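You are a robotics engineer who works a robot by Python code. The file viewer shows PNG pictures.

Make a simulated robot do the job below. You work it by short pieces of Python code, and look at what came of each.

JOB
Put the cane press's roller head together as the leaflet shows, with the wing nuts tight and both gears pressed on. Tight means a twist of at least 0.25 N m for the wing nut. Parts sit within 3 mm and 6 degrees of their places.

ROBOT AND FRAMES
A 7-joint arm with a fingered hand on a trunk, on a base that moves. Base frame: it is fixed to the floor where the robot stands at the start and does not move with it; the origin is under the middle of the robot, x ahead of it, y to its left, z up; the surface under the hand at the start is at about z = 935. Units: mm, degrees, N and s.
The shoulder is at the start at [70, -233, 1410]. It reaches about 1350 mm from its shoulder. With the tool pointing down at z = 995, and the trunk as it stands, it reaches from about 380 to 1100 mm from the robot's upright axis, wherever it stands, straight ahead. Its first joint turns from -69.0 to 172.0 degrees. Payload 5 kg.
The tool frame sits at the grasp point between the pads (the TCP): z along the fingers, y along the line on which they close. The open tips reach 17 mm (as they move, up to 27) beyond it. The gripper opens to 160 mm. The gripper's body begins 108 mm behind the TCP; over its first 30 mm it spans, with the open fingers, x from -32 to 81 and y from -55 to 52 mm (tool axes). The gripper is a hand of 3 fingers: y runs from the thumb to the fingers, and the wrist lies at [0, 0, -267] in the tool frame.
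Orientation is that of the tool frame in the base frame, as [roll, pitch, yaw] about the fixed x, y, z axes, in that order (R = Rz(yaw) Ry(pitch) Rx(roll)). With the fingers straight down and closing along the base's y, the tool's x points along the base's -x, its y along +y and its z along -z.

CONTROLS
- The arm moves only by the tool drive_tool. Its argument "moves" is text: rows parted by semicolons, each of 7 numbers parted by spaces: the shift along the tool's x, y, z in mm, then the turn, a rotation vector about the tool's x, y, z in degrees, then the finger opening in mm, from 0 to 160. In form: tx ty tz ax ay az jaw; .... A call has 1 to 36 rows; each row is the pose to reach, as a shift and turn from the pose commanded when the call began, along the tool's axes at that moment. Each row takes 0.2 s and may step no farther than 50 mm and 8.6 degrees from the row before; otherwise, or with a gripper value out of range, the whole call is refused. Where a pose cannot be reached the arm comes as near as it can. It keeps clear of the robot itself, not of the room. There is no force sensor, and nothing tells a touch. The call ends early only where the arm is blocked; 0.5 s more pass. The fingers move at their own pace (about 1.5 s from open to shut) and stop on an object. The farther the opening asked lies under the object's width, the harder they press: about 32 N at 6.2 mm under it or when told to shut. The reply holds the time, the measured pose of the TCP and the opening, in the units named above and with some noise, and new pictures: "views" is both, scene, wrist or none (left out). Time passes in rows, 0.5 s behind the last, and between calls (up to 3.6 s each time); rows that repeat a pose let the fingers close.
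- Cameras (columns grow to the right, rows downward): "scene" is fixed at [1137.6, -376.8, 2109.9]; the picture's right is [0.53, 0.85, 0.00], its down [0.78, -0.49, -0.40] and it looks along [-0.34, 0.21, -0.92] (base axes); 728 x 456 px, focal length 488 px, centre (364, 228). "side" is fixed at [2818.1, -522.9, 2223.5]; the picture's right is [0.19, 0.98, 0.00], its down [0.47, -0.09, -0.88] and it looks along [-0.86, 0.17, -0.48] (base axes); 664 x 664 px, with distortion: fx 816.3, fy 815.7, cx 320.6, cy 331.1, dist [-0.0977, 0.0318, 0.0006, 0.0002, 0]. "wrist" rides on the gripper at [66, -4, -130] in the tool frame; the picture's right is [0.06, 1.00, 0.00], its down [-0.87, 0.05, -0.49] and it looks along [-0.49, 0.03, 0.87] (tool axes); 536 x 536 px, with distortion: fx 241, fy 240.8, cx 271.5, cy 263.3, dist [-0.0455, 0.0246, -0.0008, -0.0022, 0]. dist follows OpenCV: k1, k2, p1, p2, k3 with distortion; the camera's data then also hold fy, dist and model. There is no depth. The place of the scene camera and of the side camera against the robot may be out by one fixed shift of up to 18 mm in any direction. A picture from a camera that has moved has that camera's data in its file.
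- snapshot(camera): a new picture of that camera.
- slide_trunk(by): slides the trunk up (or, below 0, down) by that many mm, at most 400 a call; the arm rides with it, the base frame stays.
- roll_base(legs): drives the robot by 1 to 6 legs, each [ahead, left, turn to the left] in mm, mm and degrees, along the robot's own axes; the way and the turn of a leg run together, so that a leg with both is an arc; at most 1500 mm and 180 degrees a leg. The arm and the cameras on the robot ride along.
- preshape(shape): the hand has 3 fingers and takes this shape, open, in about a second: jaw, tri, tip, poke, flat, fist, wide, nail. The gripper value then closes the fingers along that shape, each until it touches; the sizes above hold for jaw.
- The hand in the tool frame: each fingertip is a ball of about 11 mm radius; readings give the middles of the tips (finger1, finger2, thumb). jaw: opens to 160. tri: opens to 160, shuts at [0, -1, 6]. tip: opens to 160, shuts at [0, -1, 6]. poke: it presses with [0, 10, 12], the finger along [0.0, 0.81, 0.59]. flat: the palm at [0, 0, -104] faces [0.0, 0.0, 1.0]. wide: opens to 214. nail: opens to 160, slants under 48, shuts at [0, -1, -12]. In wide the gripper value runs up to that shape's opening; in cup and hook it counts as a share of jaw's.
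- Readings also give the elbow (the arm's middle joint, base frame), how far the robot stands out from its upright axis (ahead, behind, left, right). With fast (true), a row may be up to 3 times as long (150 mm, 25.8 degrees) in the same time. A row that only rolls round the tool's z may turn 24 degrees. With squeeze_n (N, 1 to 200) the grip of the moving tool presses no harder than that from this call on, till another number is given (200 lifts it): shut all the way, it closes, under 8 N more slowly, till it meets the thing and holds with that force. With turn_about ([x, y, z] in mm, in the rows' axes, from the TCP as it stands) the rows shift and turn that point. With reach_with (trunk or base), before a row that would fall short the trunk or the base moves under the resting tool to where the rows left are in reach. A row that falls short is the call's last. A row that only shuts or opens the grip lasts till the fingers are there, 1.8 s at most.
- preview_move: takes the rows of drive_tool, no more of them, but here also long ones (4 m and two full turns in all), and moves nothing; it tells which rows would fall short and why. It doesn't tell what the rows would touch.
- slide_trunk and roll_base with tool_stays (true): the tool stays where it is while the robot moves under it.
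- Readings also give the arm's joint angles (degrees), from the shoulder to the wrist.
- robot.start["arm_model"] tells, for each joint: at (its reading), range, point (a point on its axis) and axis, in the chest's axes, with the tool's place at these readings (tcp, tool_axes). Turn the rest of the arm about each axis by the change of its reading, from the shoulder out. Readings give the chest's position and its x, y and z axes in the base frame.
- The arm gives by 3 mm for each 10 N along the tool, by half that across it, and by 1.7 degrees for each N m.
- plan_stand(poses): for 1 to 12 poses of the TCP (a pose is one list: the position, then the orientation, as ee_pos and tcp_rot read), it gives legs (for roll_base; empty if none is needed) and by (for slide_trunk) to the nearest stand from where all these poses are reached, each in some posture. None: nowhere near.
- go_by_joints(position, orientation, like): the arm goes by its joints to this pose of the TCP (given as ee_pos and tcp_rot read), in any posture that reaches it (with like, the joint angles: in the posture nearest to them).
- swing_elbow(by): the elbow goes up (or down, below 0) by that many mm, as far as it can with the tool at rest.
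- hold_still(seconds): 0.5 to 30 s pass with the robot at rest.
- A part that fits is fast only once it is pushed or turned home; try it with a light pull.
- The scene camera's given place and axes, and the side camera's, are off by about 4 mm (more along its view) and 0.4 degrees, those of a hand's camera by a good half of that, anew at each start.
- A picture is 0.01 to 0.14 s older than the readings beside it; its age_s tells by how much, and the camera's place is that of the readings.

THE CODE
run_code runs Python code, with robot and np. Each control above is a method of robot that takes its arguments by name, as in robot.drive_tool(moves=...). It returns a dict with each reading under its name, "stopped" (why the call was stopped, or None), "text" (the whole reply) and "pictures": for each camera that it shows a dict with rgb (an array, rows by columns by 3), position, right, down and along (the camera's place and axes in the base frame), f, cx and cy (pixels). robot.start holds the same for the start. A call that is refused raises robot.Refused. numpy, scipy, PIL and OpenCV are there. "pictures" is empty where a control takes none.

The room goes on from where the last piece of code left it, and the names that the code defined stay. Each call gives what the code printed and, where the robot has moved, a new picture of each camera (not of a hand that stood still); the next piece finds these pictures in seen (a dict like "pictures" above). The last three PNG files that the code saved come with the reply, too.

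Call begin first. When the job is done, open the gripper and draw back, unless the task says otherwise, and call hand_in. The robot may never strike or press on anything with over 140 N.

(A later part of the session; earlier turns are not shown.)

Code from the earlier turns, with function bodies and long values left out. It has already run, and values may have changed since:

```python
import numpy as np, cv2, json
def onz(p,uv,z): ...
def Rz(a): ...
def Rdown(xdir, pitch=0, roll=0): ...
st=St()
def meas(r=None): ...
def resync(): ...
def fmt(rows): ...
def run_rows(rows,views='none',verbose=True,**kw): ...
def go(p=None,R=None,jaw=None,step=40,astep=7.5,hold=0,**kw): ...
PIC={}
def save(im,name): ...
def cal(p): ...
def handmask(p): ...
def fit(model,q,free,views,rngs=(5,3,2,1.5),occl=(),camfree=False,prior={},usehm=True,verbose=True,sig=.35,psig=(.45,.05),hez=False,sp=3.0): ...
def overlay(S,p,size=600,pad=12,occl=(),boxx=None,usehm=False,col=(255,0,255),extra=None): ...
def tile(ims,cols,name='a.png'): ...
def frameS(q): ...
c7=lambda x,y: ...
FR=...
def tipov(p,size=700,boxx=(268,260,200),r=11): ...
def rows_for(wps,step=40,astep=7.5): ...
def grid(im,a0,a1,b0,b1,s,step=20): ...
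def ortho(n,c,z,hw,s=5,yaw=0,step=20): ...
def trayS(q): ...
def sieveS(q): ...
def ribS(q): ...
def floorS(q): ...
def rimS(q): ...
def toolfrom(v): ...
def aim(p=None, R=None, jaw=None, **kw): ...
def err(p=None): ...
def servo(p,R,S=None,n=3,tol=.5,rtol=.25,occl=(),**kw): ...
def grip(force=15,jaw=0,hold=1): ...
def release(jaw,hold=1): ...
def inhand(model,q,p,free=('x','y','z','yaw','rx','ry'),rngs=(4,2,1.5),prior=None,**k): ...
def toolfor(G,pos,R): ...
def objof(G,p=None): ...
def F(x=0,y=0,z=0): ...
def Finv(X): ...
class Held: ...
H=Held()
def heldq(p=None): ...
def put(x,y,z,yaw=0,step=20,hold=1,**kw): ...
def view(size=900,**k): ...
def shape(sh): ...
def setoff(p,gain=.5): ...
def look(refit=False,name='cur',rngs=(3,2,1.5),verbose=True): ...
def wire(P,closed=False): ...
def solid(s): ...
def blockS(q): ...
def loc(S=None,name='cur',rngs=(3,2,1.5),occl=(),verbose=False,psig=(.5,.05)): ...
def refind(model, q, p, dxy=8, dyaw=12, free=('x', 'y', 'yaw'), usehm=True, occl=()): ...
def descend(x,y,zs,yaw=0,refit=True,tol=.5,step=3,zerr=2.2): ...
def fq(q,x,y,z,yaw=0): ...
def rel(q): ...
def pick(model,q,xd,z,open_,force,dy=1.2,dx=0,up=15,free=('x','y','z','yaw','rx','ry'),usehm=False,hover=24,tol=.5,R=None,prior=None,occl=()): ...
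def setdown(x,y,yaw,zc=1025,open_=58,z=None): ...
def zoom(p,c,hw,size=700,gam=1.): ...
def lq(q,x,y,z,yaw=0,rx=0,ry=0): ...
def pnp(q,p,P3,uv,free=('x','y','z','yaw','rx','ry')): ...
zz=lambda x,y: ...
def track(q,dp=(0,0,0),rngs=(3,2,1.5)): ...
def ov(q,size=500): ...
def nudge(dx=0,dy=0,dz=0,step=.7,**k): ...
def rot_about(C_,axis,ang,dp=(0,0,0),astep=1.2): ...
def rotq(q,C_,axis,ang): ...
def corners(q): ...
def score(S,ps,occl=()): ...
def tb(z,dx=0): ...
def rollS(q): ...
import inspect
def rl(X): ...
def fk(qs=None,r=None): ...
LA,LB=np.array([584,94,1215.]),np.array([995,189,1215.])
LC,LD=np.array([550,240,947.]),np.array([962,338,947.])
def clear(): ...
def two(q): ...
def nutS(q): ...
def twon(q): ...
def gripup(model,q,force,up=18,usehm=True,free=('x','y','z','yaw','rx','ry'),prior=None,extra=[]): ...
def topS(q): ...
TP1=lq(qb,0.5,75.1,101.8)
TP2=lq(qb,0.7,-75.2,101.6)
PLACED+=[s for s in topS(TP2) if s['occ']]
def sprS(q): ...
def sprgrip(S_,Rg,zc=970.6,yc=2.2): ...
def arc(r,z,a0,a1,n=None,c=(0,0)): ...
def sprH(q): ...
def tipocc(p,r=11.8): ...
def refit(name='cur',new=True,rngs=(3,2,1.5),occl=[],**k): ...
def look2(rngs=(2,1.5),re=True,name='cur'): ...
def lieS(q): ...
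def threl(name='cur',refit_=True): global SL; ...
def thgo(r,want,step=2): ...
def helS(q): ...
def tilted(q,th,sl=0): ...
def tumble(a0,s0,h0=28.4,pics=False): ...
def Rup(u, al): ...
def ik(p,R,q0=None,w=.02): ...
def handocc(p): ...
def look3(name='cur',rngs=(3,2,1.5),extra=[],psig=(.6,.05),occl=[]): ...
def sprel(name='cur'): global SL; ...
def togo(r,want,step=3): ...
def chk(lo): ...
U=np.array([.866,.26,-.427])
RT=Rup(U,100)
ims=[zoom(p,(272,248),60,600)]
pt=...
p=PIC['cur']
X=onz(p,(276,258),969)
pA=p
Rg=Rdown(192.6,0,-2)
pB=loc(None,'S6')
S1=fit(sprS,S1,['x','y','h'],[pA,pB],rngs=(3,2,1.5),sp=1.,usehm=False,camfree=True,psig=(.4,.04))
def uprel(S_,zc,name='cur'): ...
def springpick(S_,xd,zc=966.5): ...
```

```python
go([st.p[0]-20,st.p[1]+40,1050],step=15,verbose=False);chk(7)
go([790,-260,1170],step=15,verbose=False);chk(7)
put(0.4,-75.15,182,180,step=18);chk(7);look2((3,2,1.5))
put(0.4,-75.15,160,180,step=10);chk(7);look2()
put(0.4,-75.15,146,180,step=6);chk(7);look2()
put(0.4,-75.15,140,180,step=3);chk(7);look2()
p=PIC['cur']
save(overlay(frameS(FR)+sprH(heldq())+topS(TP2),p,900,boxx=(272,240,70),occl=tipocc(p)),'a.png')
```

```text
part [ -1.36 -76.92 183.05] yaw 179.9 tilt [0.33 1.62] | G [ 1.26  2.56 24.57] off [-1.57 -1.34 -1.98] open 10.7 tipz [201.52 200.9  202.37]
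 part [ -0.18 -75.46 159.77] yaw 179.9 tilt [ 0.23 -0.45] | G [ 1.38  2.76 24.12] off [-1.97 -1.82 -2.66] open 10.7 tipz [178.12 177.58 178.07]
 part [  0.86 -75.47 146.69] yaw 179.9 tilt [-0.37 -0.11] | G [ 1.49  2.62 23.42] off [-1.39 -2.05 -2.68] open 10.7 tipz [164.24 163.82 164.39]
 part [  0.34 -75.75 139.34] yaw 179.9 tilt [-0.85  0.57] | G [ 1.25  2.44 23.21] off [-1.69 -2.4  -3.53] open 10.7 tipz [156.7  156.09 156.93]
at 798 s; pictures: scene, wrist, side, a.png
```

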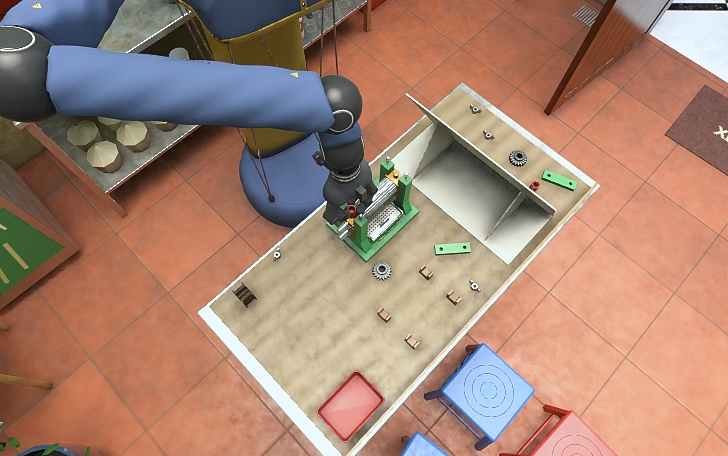

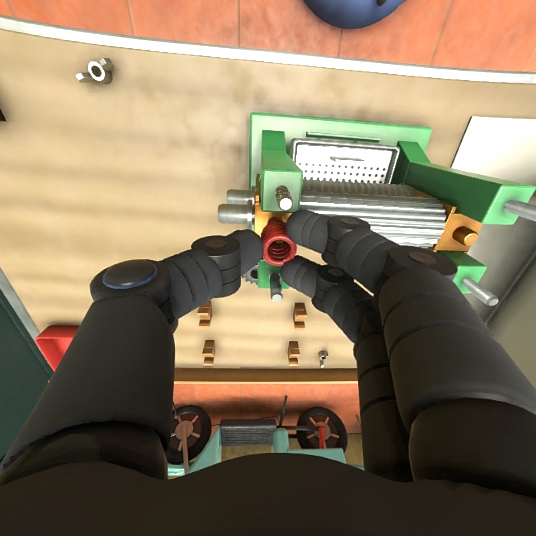

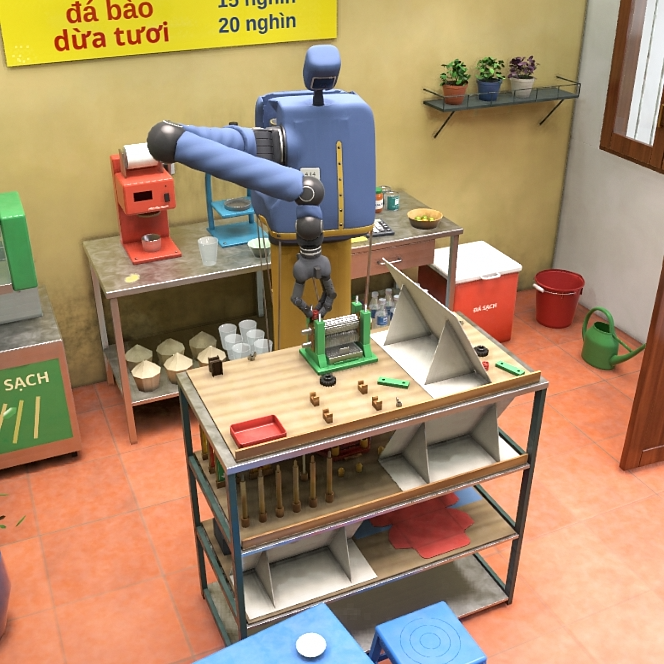

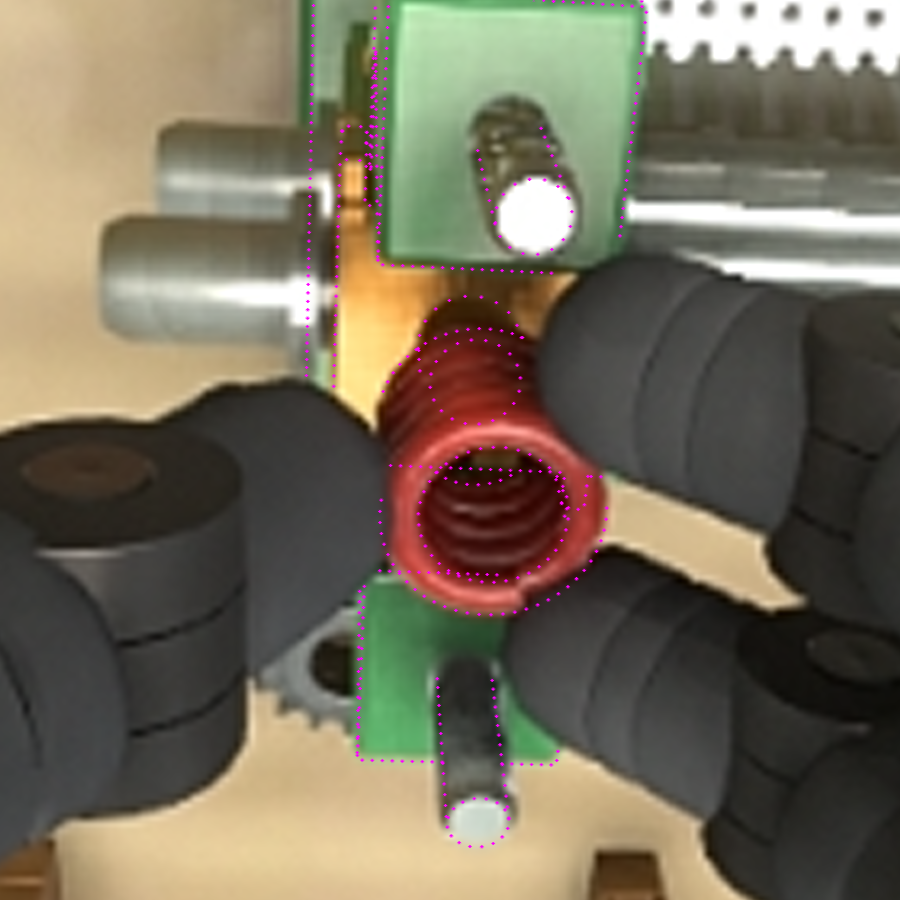

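```python
def centre(x,y,z,yaw,tol=.45,n=5,ztol=1.0,lo=7):
    for i in range(n):
        put(x,y,z,yaw,step=2);chk(lo);look2(re=False)
        if max(abs(H.loc[0]-x),abs(H.loc[1]-y))<tol and abs(H.loc[2]-z)<ztol: return True
    return False
H.G=(np.array([.8,2.55,24.6]),H.G[1])
ok=centre(0.45,-75.2,136.4,180);print(ok)
a=overlay(frameS(FR)+sprH(heldq()),'cur',700,boxx=(272,240,60),occl=tipocc(PIC['cur']))
if ok:
    release(22,hold=2);H.model=None;p=look()
    b=zoom(p,(272,240),60,700)
    tile([a,b],2)
```

```text
part [  0.52 -74.25 136.12] yaw 180.0 tilt [-0.  -0.2] | G [ 0.8   2.55 24.6 ] off [-1.63 -1.54 -3.83] open 10.7 tipz [155.25 154.18 154.78]
 part [  0.26 -74.9  136.61] yaw 179.9 tilt [-0.1  -0.22] | G [ 0.8   2.55 24.6 ] off [-1.87 -1.33 -3.63] open 10.7 tipz [155.73 154.7  155.28]
True
release: open 21.2
 tool in frame [  1.13 -78.79 161.19] vis-read [-0.9  -0.15 -1.5 ] off [-1.86 -1.29 -3.47]
at 801 s; pictures: scene, wrist, side, a.png
```

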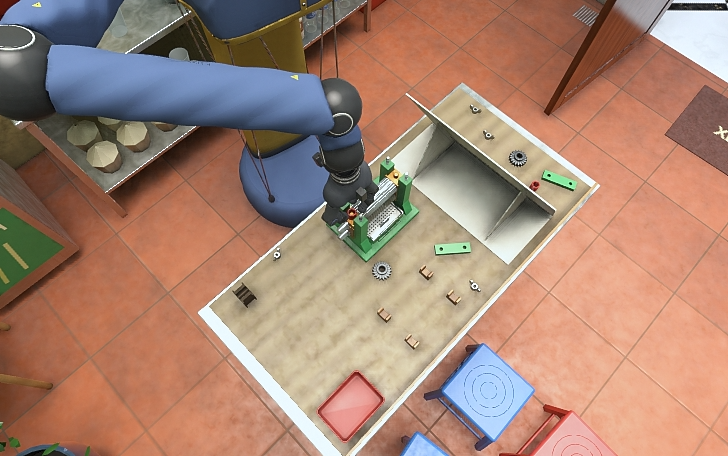

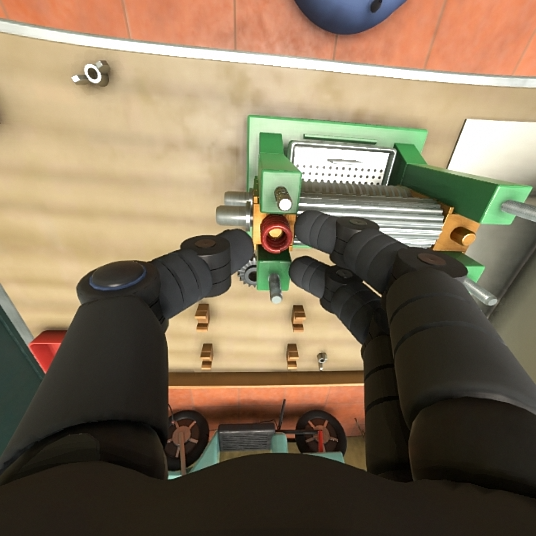

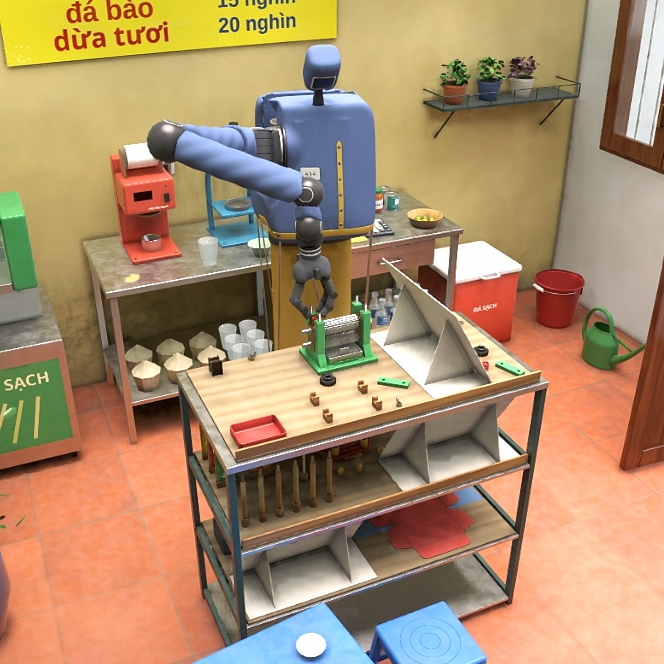

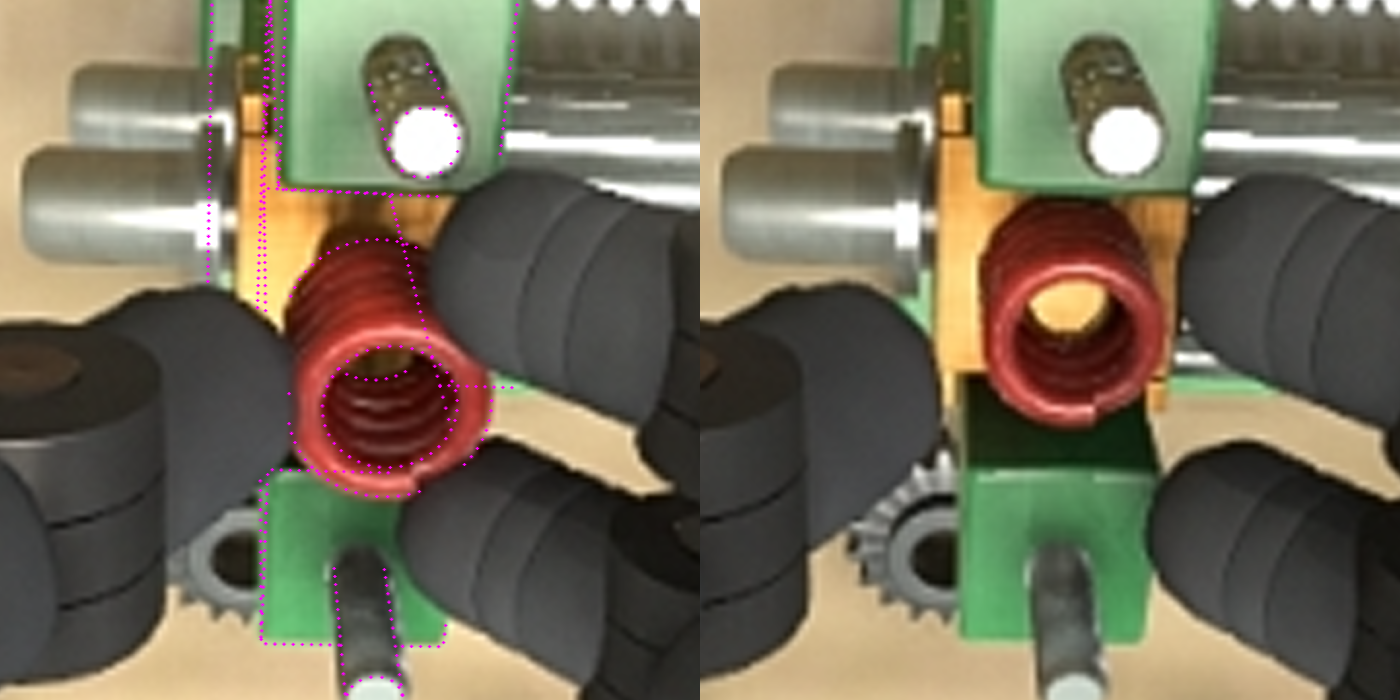

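```python
pA=PIC['cur'];go(st.p+[0,0,45],step=10,verbose=False,hold=1);go(F(0,-30,205),jaw=50,step=20,verbose=False,hold=1);pB=look()
q=lq(S1,0.4,-75.2,117.5)
q=fit(sprS,q,['x','y','z','rx','ry'],[pA,pB],rngs=(3,2,1.5),occl=frameS(FR)+PLACED,sp=1.,prior=dict(x=2,y=2,z=4,rx=3,ry=3));print(rel(q))
tile([overlay(sprS(q),v,600,occl=frameS(FR),pad=20) for v in (pA,pB)],2)
SP1=lq(S1,0.4,-75.2,117.7);PLACED+=[s for s in sprS(SP1) if s['occ']]
go([700,-40,1300],Rdown(240),jaw=24,step=35,verbose=False)
rows=[(np.array([800,200,1300.]),Rdown(282.6),24),(np.array([868,360,1300.]),Rdown(282.6),24),(np.array([868,350,1100.]),Rdown(282.6),24),(np.array([868,347,971.]),Rdown(282.6),24)]
print(robot.preview_move(moves=fmt(rows))['text'])
```

```text
tool in frame [ -3.25 -33.29 200.11] vis-read [-1.15  0.35 -0.29] off [-3.25 -3.29 -4.89]
n 187 med 0.39 x=730.54(0.20) y=-146.27(0.15) z=1080.25(0.44) rx=0.72(0.44) ry=0.02(0.49) 
(array([  0.36, -74.9 , 119.29]), 0.0, 0.72, 0.02)
would fall short: row 2, 3, 4 (row 2: joint 2 at its end (1 is at the shoulder); short by 41.0 mm and 0.0 degrees; no clear posture reaches the last pose from here; it does with the base 100.0 mm ahead and 0.0 to the left; it does with the tool turned by [3.0, -15.0, 0.0] degrees about the base axes; with reach_with the robot looks for a place from which the rows are in reach)
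fingertips at the last pose, as now bent (base frame): [[847.0, 327.0, 962.0], [839.0, 356.0, 963.0], [888.0, 352.0, 964.0]]
at 805 s; pictures: scene, wrist, side, a.png
```

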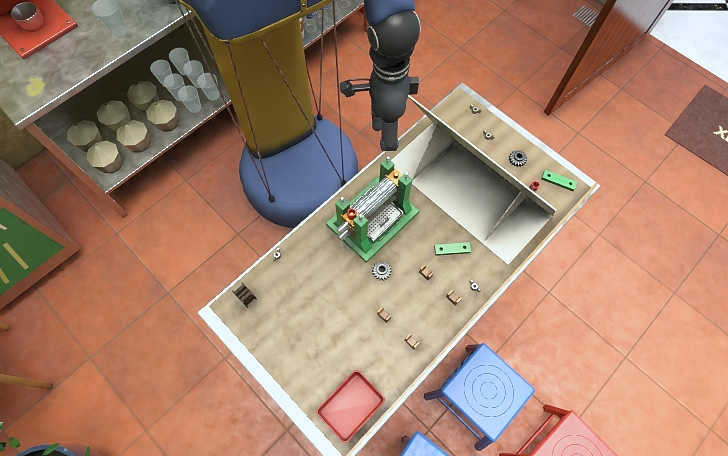

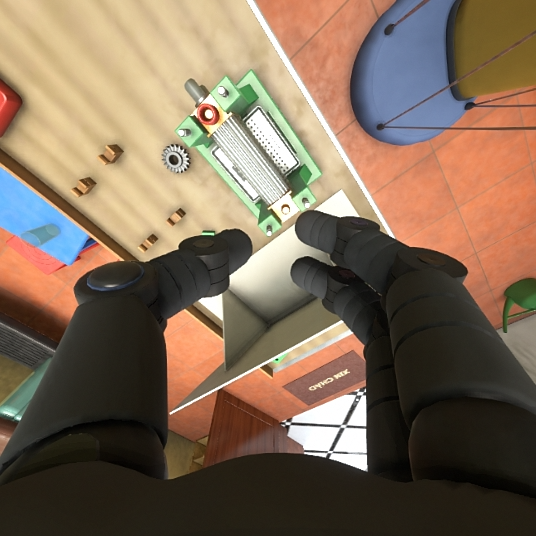

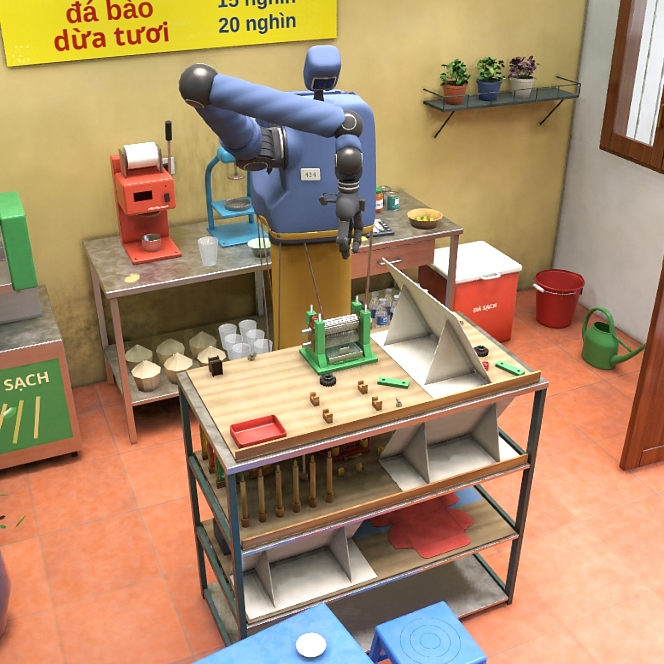

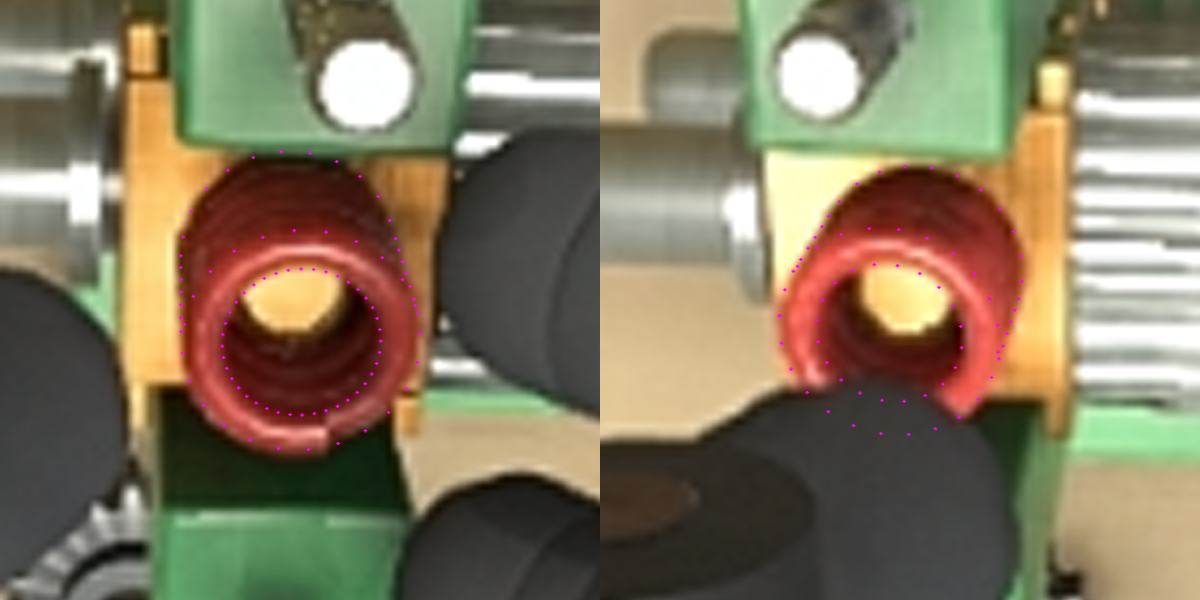

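```python
for d in ([80,130],[100,100],[60,200]):
    d3=np.array(d+[0.]);print(d)
    for P_,xd in (([868,347,971],282.6),([890,415,963],215),([890,415,1300],215),(F(0,75,160),192.6),(F(0,-75,160),192.6)):
        q,e=ik(np.array(P_)-d3,Rdown(xd),[110,5,-117,85,-65,20,80-(xd-192)]);print('  ',np.round(P_),np.round(q),round(e,2))
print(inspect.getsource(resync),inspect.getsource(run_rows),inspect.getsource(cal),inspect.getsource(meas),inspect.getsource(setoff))
```

```text
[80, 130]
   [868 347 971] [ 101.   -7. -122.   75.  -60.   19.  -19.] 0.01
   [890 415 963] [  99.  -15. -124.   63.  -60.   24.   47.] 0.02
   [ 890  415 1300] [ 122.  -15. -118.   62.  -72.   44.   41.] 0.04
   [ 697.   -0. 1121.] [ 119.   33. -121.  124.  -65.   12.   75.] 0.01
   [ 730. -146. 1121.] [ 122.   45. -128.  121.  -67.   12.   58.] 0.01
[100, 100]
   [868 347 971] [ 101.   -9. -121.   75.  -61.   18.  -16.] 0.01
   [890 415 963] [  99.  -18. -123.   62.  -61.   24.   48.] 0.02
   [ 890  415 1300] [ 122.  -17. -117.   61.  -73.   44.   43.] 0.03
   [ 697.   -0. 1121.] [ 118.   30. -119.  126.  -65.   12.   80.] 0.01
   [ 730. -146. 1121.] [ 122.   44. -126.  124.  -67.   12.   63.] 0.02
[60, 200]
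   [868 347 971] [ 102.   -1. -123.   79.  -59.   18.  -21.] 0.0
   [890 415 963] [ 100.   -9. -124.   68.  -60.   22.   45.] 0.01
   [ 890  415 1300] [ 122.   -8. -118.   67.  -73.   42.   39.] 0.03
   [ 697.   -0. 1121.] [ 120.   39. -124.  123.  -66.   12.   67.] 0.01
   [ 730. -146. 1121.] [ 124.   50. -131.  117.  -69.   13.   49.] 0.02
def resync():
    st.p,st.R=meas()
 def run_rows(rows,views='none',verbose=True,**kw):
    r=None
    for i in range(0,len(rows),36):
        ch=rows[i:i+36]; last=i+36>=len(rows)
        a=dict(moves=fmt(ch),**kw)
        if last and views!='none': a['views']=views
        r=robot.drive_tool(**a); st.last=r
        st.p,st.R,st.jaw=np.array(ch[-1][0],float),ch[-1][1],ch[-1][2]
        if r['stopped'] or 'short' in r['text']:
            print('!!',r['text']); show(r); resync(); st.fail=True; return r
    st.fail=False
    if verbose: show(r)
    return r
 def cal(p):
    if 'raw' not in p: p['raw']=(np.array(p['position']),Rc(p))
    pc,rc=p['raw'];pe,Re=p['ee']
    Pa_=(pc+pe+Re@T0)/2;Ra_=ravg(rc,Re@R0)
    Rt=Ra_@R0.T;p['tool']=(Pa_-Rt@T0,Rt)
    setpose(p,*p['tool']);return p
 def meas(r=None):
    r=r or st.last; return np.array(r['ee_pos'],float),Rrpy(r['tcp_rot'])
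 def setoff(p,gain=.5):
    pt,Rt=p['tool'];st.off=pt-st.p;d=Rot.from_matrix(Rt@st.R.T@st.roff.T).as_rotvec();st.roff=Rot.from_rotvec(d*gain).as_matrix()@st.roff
at 805 s; pictures: none, as the robot has not moved
```

```python
def roll(legs):
    r=robot.roll_base(legs=legs);st.last=r;print(r['stopped'],r['robot x, y, heading'],r['ee_pos'],r['tcp_rot']);resync();st.roff=np.eye(3);st.off=np.zeros(3);return r
roll([[60,180,0]])
go([700,-20,1300],Rdown(215),step=30,verbose=False)
go(F(0,0,215),Rdown(192.6),jaw=70,step=25,verbose=False,hold=1)
p=look(rngs=(8,5,3,1.5));p=look()
save(view(900),'a.png')
```

```text
None [62.6, 178.5, 0.1] [758.6, 137.0, 1295.9] [-179.9, 0.1, -119.7]
 tool in frame [ -1.81   1.14 213.91] vis-read [-0.79 -0.81 -0.76] off [-1.81  1.14 -1.09]
 tool in frame [ -1.81   1.16 213.97] vis-read [-0.79 -0.79 -0.7 ] off [-1.81  1.16 -1.03]
at 812 s; pictures: scene, wrist, side, a.png
```

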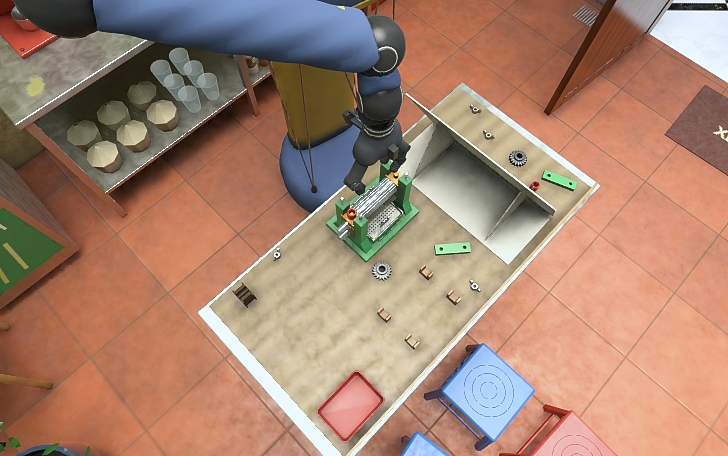

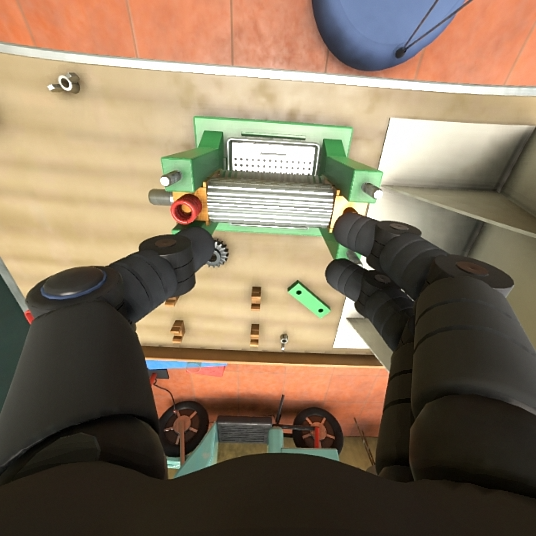

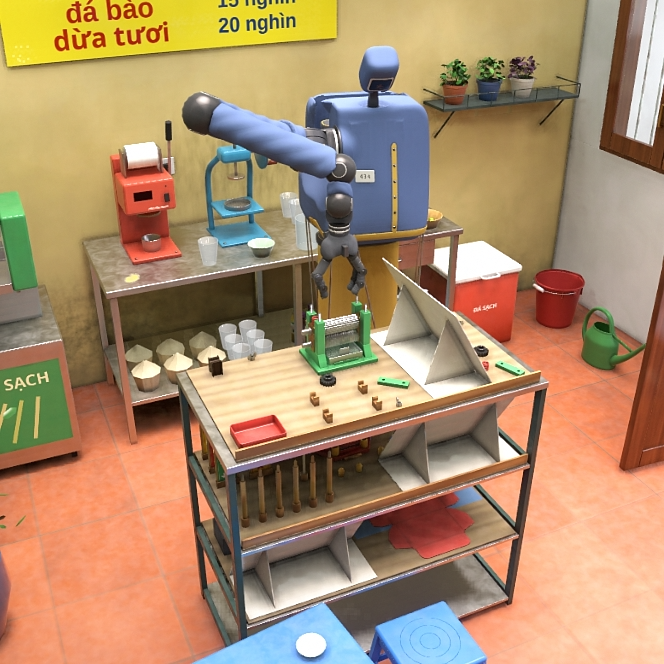

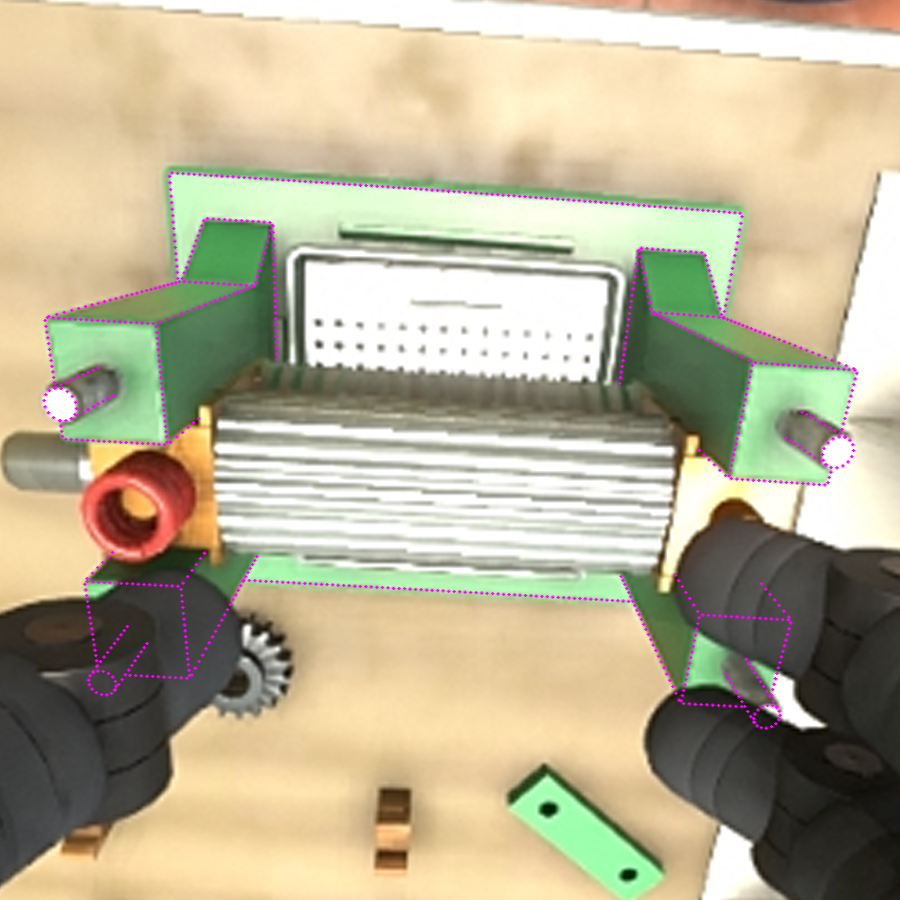

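```python
def handpts(op):
    t=op/2+11.5;L=[]
    for x,s_ in((15,1),(-15,1),(0,-1)):
        L+=[(x,s_*t,5,11),(x,s_*(t+22),-18,14),(x,s_*(t*.45+66),-55,19),(x,s_*40,-110,22)]
    L+=[(74,y,z,13) for y in(-4,) for z in(-135,-155)]+[(-38,0,-140,14),(0,0,-130,50),(0,0,-200,45),(0,0,-267,48)]
    return np.array(L,float)
LPf=np.array([(LA*(1-u)+LB*u)*(1-v)+(LC*(1-u)+LD*u)*v for u in np.linspace(0,1,110) for v in np.linspace(0,1,80)])
def hclear(p,R,op):
    Hh=handpts(op);X=Hh[:,:3]@R.T+p;d=np.linalg.norm(X[:,None]-LPf[None],axis=2).min(1)-Hh[:,3];i=d.argmin();return round(d[i],1),Hh[i]
print(hclear(np.array([868,347,971.]),Rdown(282.6),24),hclear(np.array([868,347,971.]),Rdown(260),24))
go([720,0,1300],Rdown(230),jaw=24,step=35,verbose=False)
go([868,365,1300],Rdown(282.6,0,-2),step=40,verbose=False);clear()
go([868,360,1060],step=30,verbose=False,hold=1);clear();pA=loc(None,'S7')
go([868,350,1020],step=20,verbose=False,hold=1);clear();pB=loc(None,'S8')
S2=dict(S1,x=868,y=347)
save(ortho(pB,(868,350),970,60,s=7,step=10),'a.png')
```

```text
(np.float64(12.2), array([15. , 23.5,  5. , 11. ])) (np.float64(16.9), array([  0. , -23.5,   5. ,  11. ]))
axis-to-leaflet (upper,fore,w1,w2) [455, 479, 413, 366] q [127.2, -6.1, -123.3, 75.3, -64.3, 46.4, -22.4] elbow [586.1, 35.9, 1748.6]
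axis-to-leaflet (upper,fore,w1,w2) [367, 283, 229, 202] q [111.4, -5.7, -127.0, 78.7, -55.5, 29.7, -16.8] elbow [656.3, 30.2, 1612.7]
axis-to-leaflet (upper,fore,w1,w2) [350, 249, 201, 174] q [108.8, -5.2, -128.0, 78.9, -54.4, 27.0, -17.0] elbow [663.8, 24.5, 1586.8]
at 819 s; pictures: scene, wrist, side, a.png
```

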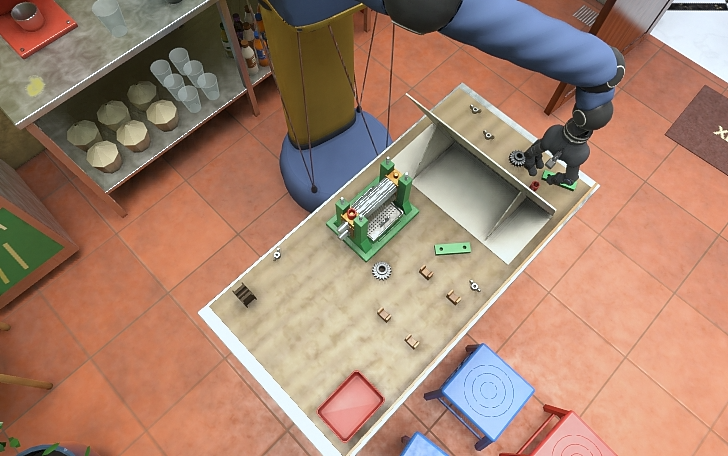

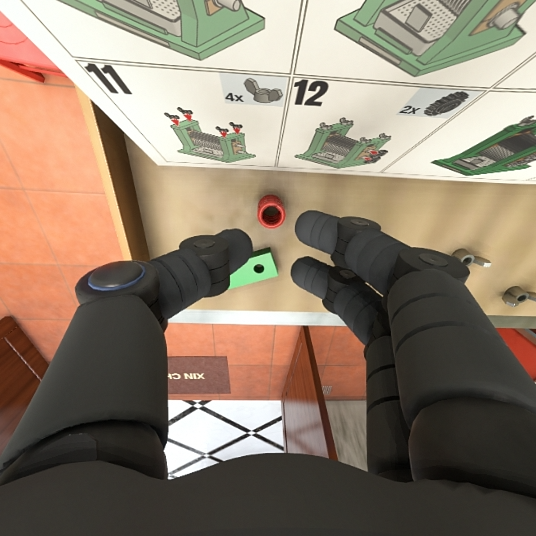

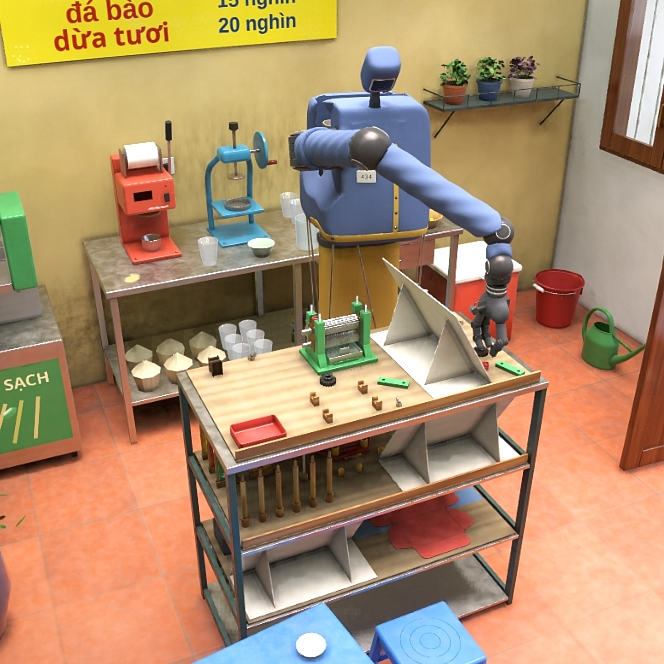

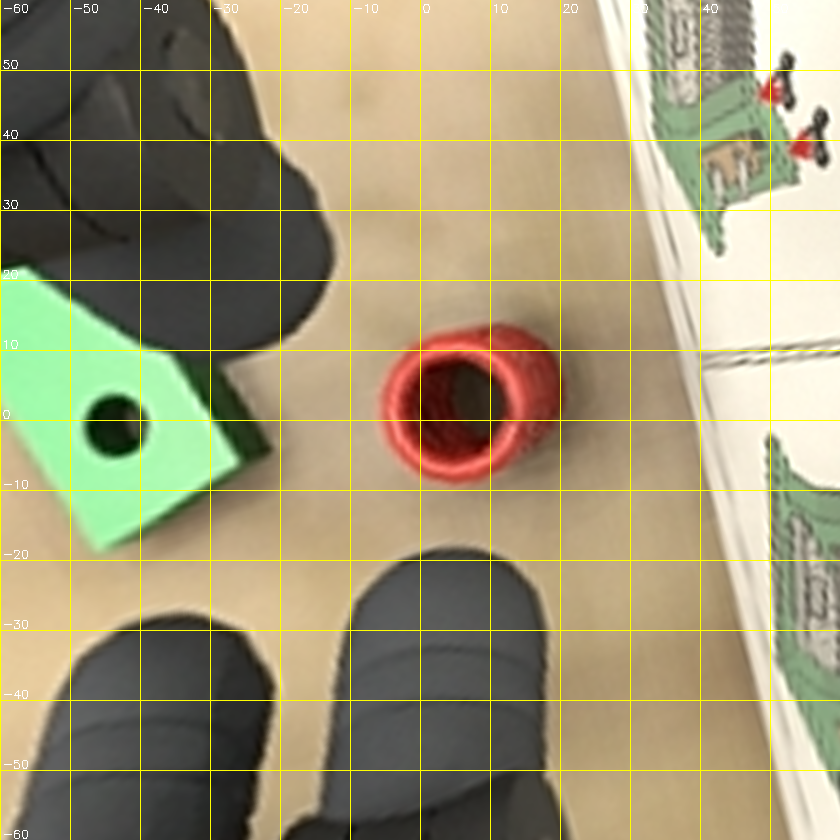

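```python
S2=dict(S1,x=869.2,y=345.3)
springpick(S2,282.6,zc=967.0);clear()
```

```text
grip point in tool [ 5.83 -1.55 54.11] 23.9 [[15.2, 22.6, 5.8], [-15.0, 23.2, 6.5], [-0.8, -24.0, 4.9]]
grip point in tool [ 0.8   1.92 23.11] 23.9 [[15.2, 22.6, 5.8], [-15.0, 23.2, 6.5], [-0.8, -24.0, 4.9]]
grip point in tool [-0.69  1.29  9.05] 23.9 [[15.2, 22.6, 5.8], [-15.0, 23.2, 6.5], [-0.8, -24.0, 4.9]]
grip point in tool [-0.1  2.4  4.5] 23.9 [[15.2, 22.6, 5.8], [-15.0, 23.2, 6.5], [-0.8, -24.0, 4.9]]
grip: open 10.9 tips [ 15.1  15.6   6.6 -14.5  16.2   6.1   0.3 -17.1   4.3] pos err [ 0.69 -0.32 -1.78]
G [ 0.03  2.37 24.62] axis [ 0.04  0.02 -1.  ] open 11.6 [[15.1, 15.6, 6.6], [-15.5, 17.2, 7.0], [0.3, -17.1, 4.3]]
G [-0.18  2.82 24.63] axis [ 0.05 -0.   -1.  ] open 11.6 [[15.1, 15.6, 6.6], [-15.3, 16.4, 5.3], [0.3, -17.1, 4.3]]
G [-0.2   2.85 24.63] axis [ 0.05 -0.01 -1.  ] open 11.6 [[15.1, 15.6, 6.6], [-15.3, 16.4, 5.3], [0.3, -17.1, 4.3]]
G [-0.19  2.84 24.61] axis [ 0.05 -0.01 -1.  ] open 11.6 [[15.1, 15.6, 6.6], [-15.3, 16.4, 5.3], [0.3, -17.1, 4.3]]
axis-to-leaflet (upper,fore,w1,w2) [328, 219, 178, 151] q [105.0, -4.7, -127.4, 77.2, -55.5, 24.2, -18.9] elbow [675.4, 21.4, 1553.5]
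at 834 s; pictures: scene, wrist, side, a.png
```

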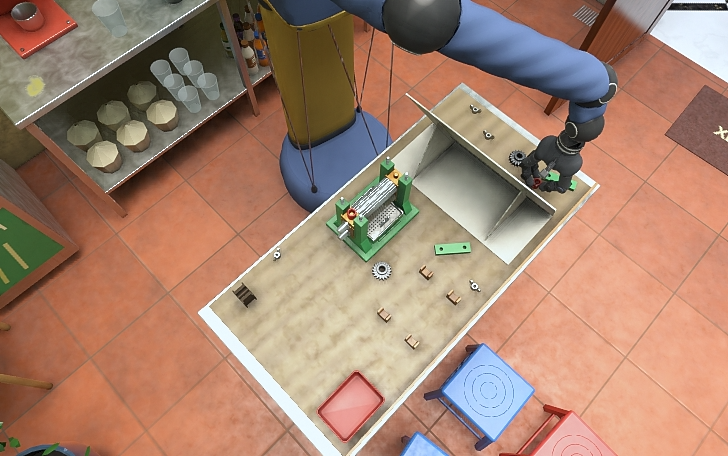

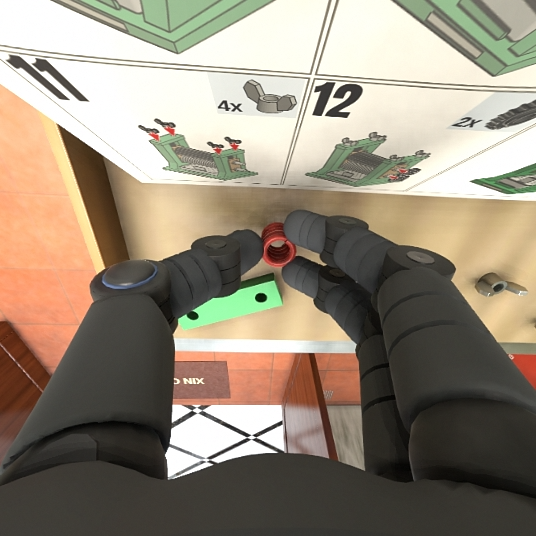

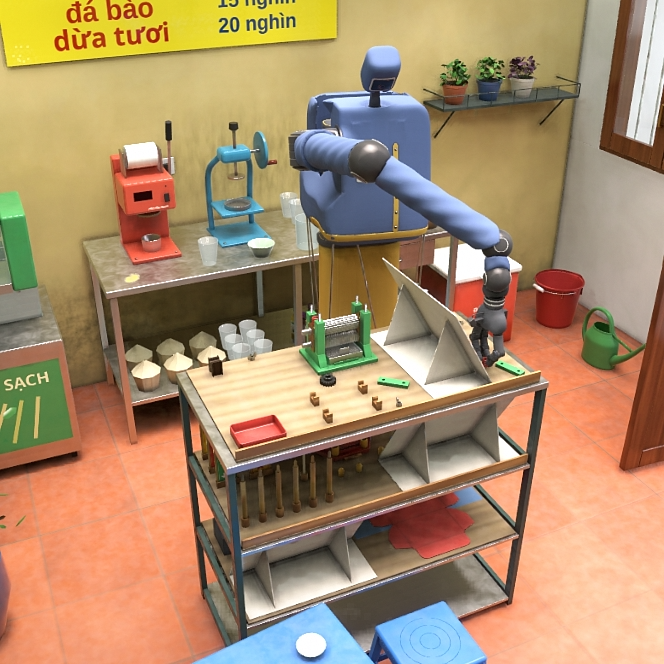

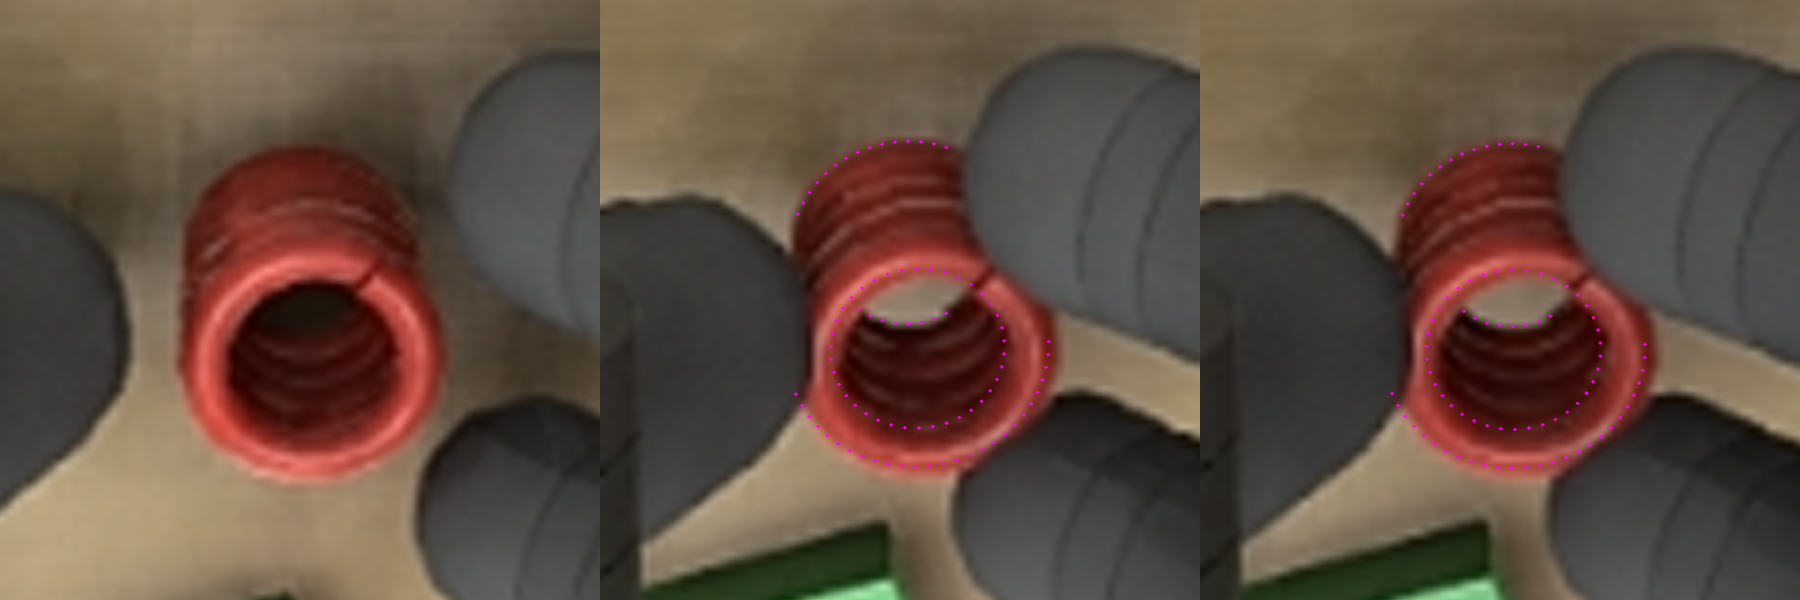

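```python
def setaxis(G,a):
    a=np.array(a,float);a/=np.linalg.norm(a);x=G[1][:,0]-a*(G[1][:,0]@a);x/=np.linalg.norm(x);return (G[0],np.c_[x,np.cross(a,x),a])
H.G=setaxis((np.array([-.1,2.6,24.6]),H.G[1]),(.025,.03,-1));Gs=H.G
go([860,345,1060],step=15,verbose=False);chk(7)
go([830,310,1300],step=22,verbose=False);chk(7)
X=F(0,60,0)
go([X[0],X[1],1300],Rdown(200),step=22,astep=5,verbose=False);chk(7)
put(0.4,75.15,185,180,step=20);chk(7);look2(re=False)
put(0.4,75.15,160,180,step=10);chk(7);look2(re=False)
a=overlay(sprH(heldq()),'cur',700,boxx=(275,243,40),occl=tipocc(PIC['cur']))
put(0.4,75.15,144,180,step=6);chk(7);look2(re=False)
p=PIC['cur']
tile([a,overlay(frameS(FR)+sprH(heldq())+topS(TP1),p,700,boxx=(272,240,70),occl=tipocc(p))],2)
```

```text
part [ -1.86  75.44 184.6 ] yaw 179.9 tilt [0.05 0.12] | G [-0.1  2.6 24.6] off [-1.89  1.27 -0.54] open 11.7 tipz [203.34 203.88 204.35]
 part [  0.26  74.7  159.67] yaw 180.0 tilt [0.03 0.13] | G [-0.1  2.6 24.6] off [-2.01  0.88 -0.86] open 11.7 tipz [178.4  178.95 179.42]
 part [  0.77  74.94 144.07] yaw 179.9 tilt [0.06 0.12] | G [-0.1  2.6 24.6] off [-1.62  0.73 -0.79] open 11.7 tipz [162.81 163.34 163.81]
at 848 s; pictures: scene, wrist, side, a.png
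```

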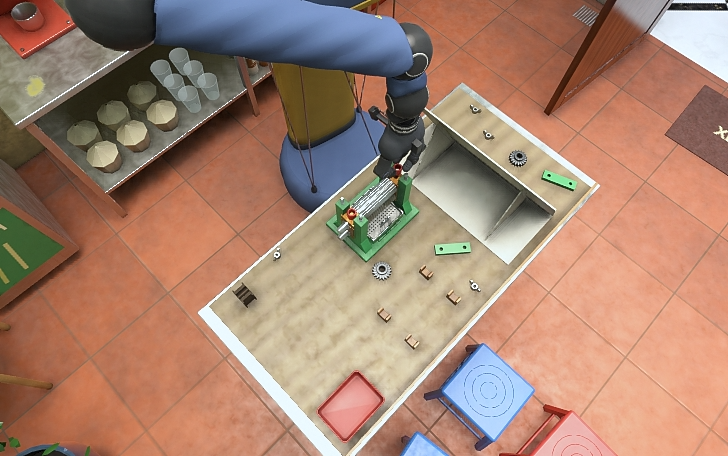

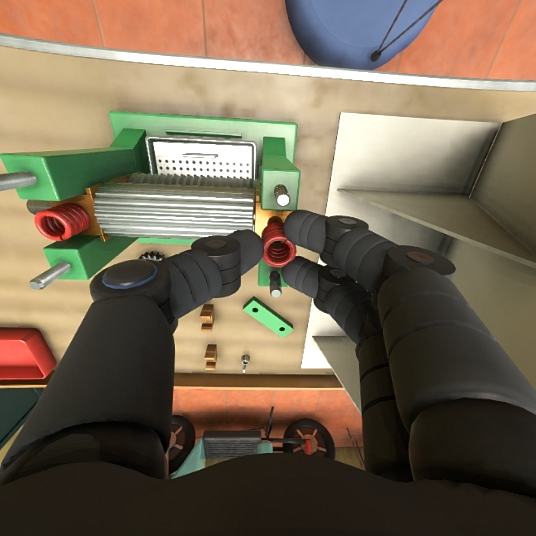

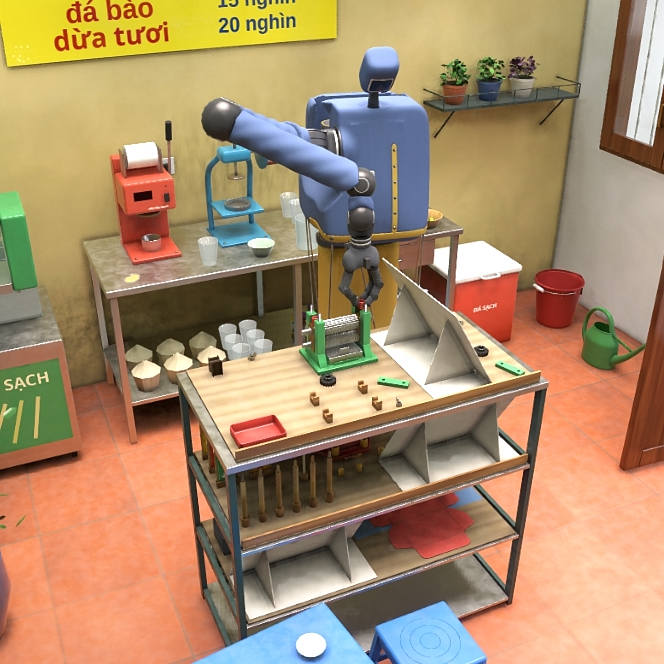

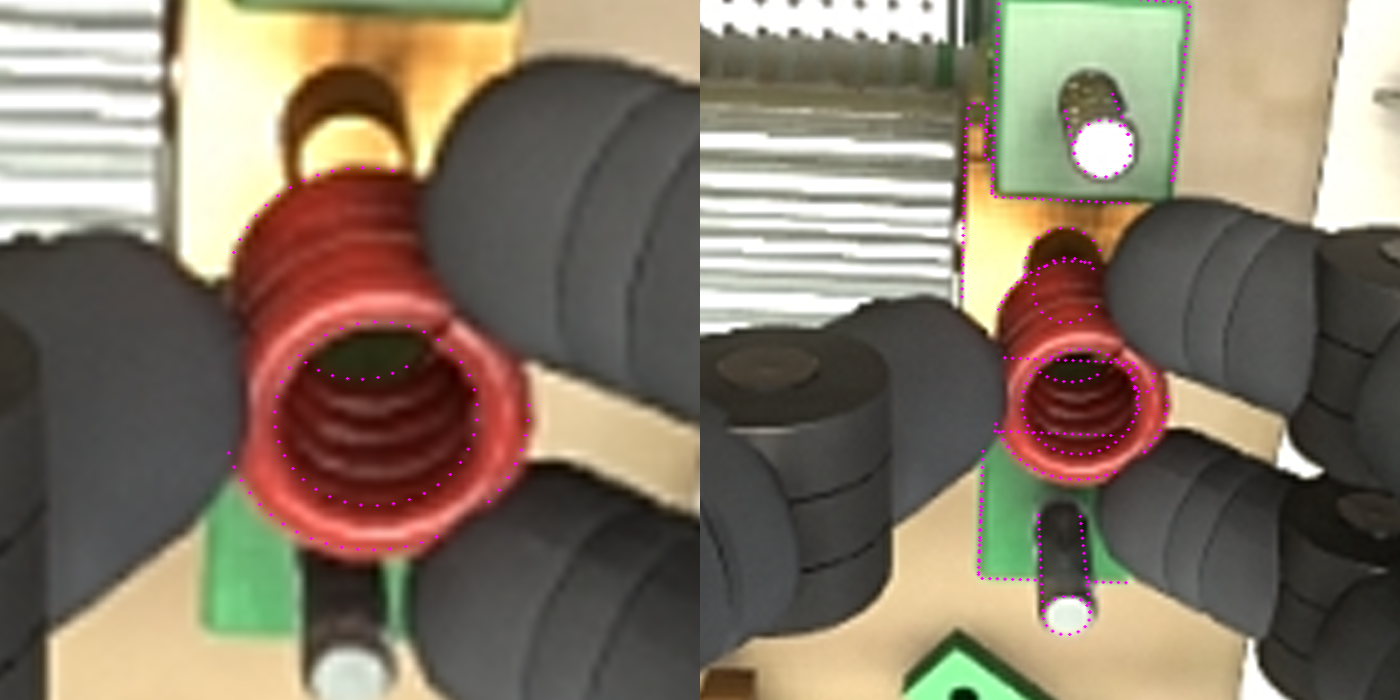

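```python
put(0.4,75.1,138.5,180,step=3);look2(re=False)
ok=centre(0.4,75.1,135.8,180);print(ok)
a=overlay(frameS(FR)+sprH(heldq()),'cur',600,boxx=(272,240,60),occl=tipocc(PIC['cur']))
if ok:
    release(22,hold=2);H.model=None;pA=look()
    b=zoom(pA,(272,240),60,600)
    go(st.p+[0,0,45],step=10,verbose=False,hold=1);go(F(0,30,205),jaw=70,step=20,verbose=False,hold=1);pB=look()
    q=lq(S1,0.4,75.1,118)
    q=fit(sprS,q,['x','y','z','rx','ry'],[pA,pB],rngs=(3,2,1.5),occl=frameS(FR)+PLACED,sp=1.,prior=dict(x=2,y=2,z=4,rx=3,ry=3));print(rel(q))
    tile([a,b,overlay(sprS(q),pB,600,occl=frameS(FR),pad=20)],3)
```

```text
part [  0.    74.29 139.01] yaw 180.0 tilt [0.07 0.1 ] | G [-0.1  2.6 24.6] off [-1.99 -0.05 -0.27] open 11.7 tipz [157.76 158.28 158.75]
 part [  0.24  75.65 135.58] yaw 179.9 tilt [0.07 0.12] | G [-0.1  2.6 24.6] off [-2.12  0.56 -0.48] open 11.7 tipz [154.33 154.85 155.33]
 part [  1.24  75.5  135.26] yaw 180.0 tilt [-0.23 -0.34] | G [-0.1  2.6 24.6] off [-1.37  0.82 -1.04] open 11.7 tipz [154.03 154.72 154.85]
 part [  0.4   75.01 135.88] yaw -179.8 tilt [ 0.08 -0.2 ] | G [-0.1  2.6 24.6] off [-1.33  0.65 -0.97] open 11.7 tipz [154.7  155.22 155.51]
True
release: open 21.6
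 tool in frame [  1.    71.58 160.39] vis-read [-1.81 -0.43 -0.46] off [-1.29  0.63 -0.95]
 tool in frame [ -1.66  29.44 204.44] vis-read [-1.   -0.79 -0.16] off [-1.66 -0.56 -0.56]
n 182 med 0.54 x=697.54(0.23) y=-0.60(0.18) z=1081.12(0.56) rx=-0.36(0.49) ry=1.80(0.65) 
(array([  0.04,  74.46, 120.16]), 0.0, -0.36, 1.8)
at 855 s; pictures: scene, wrist, side, a.png
```

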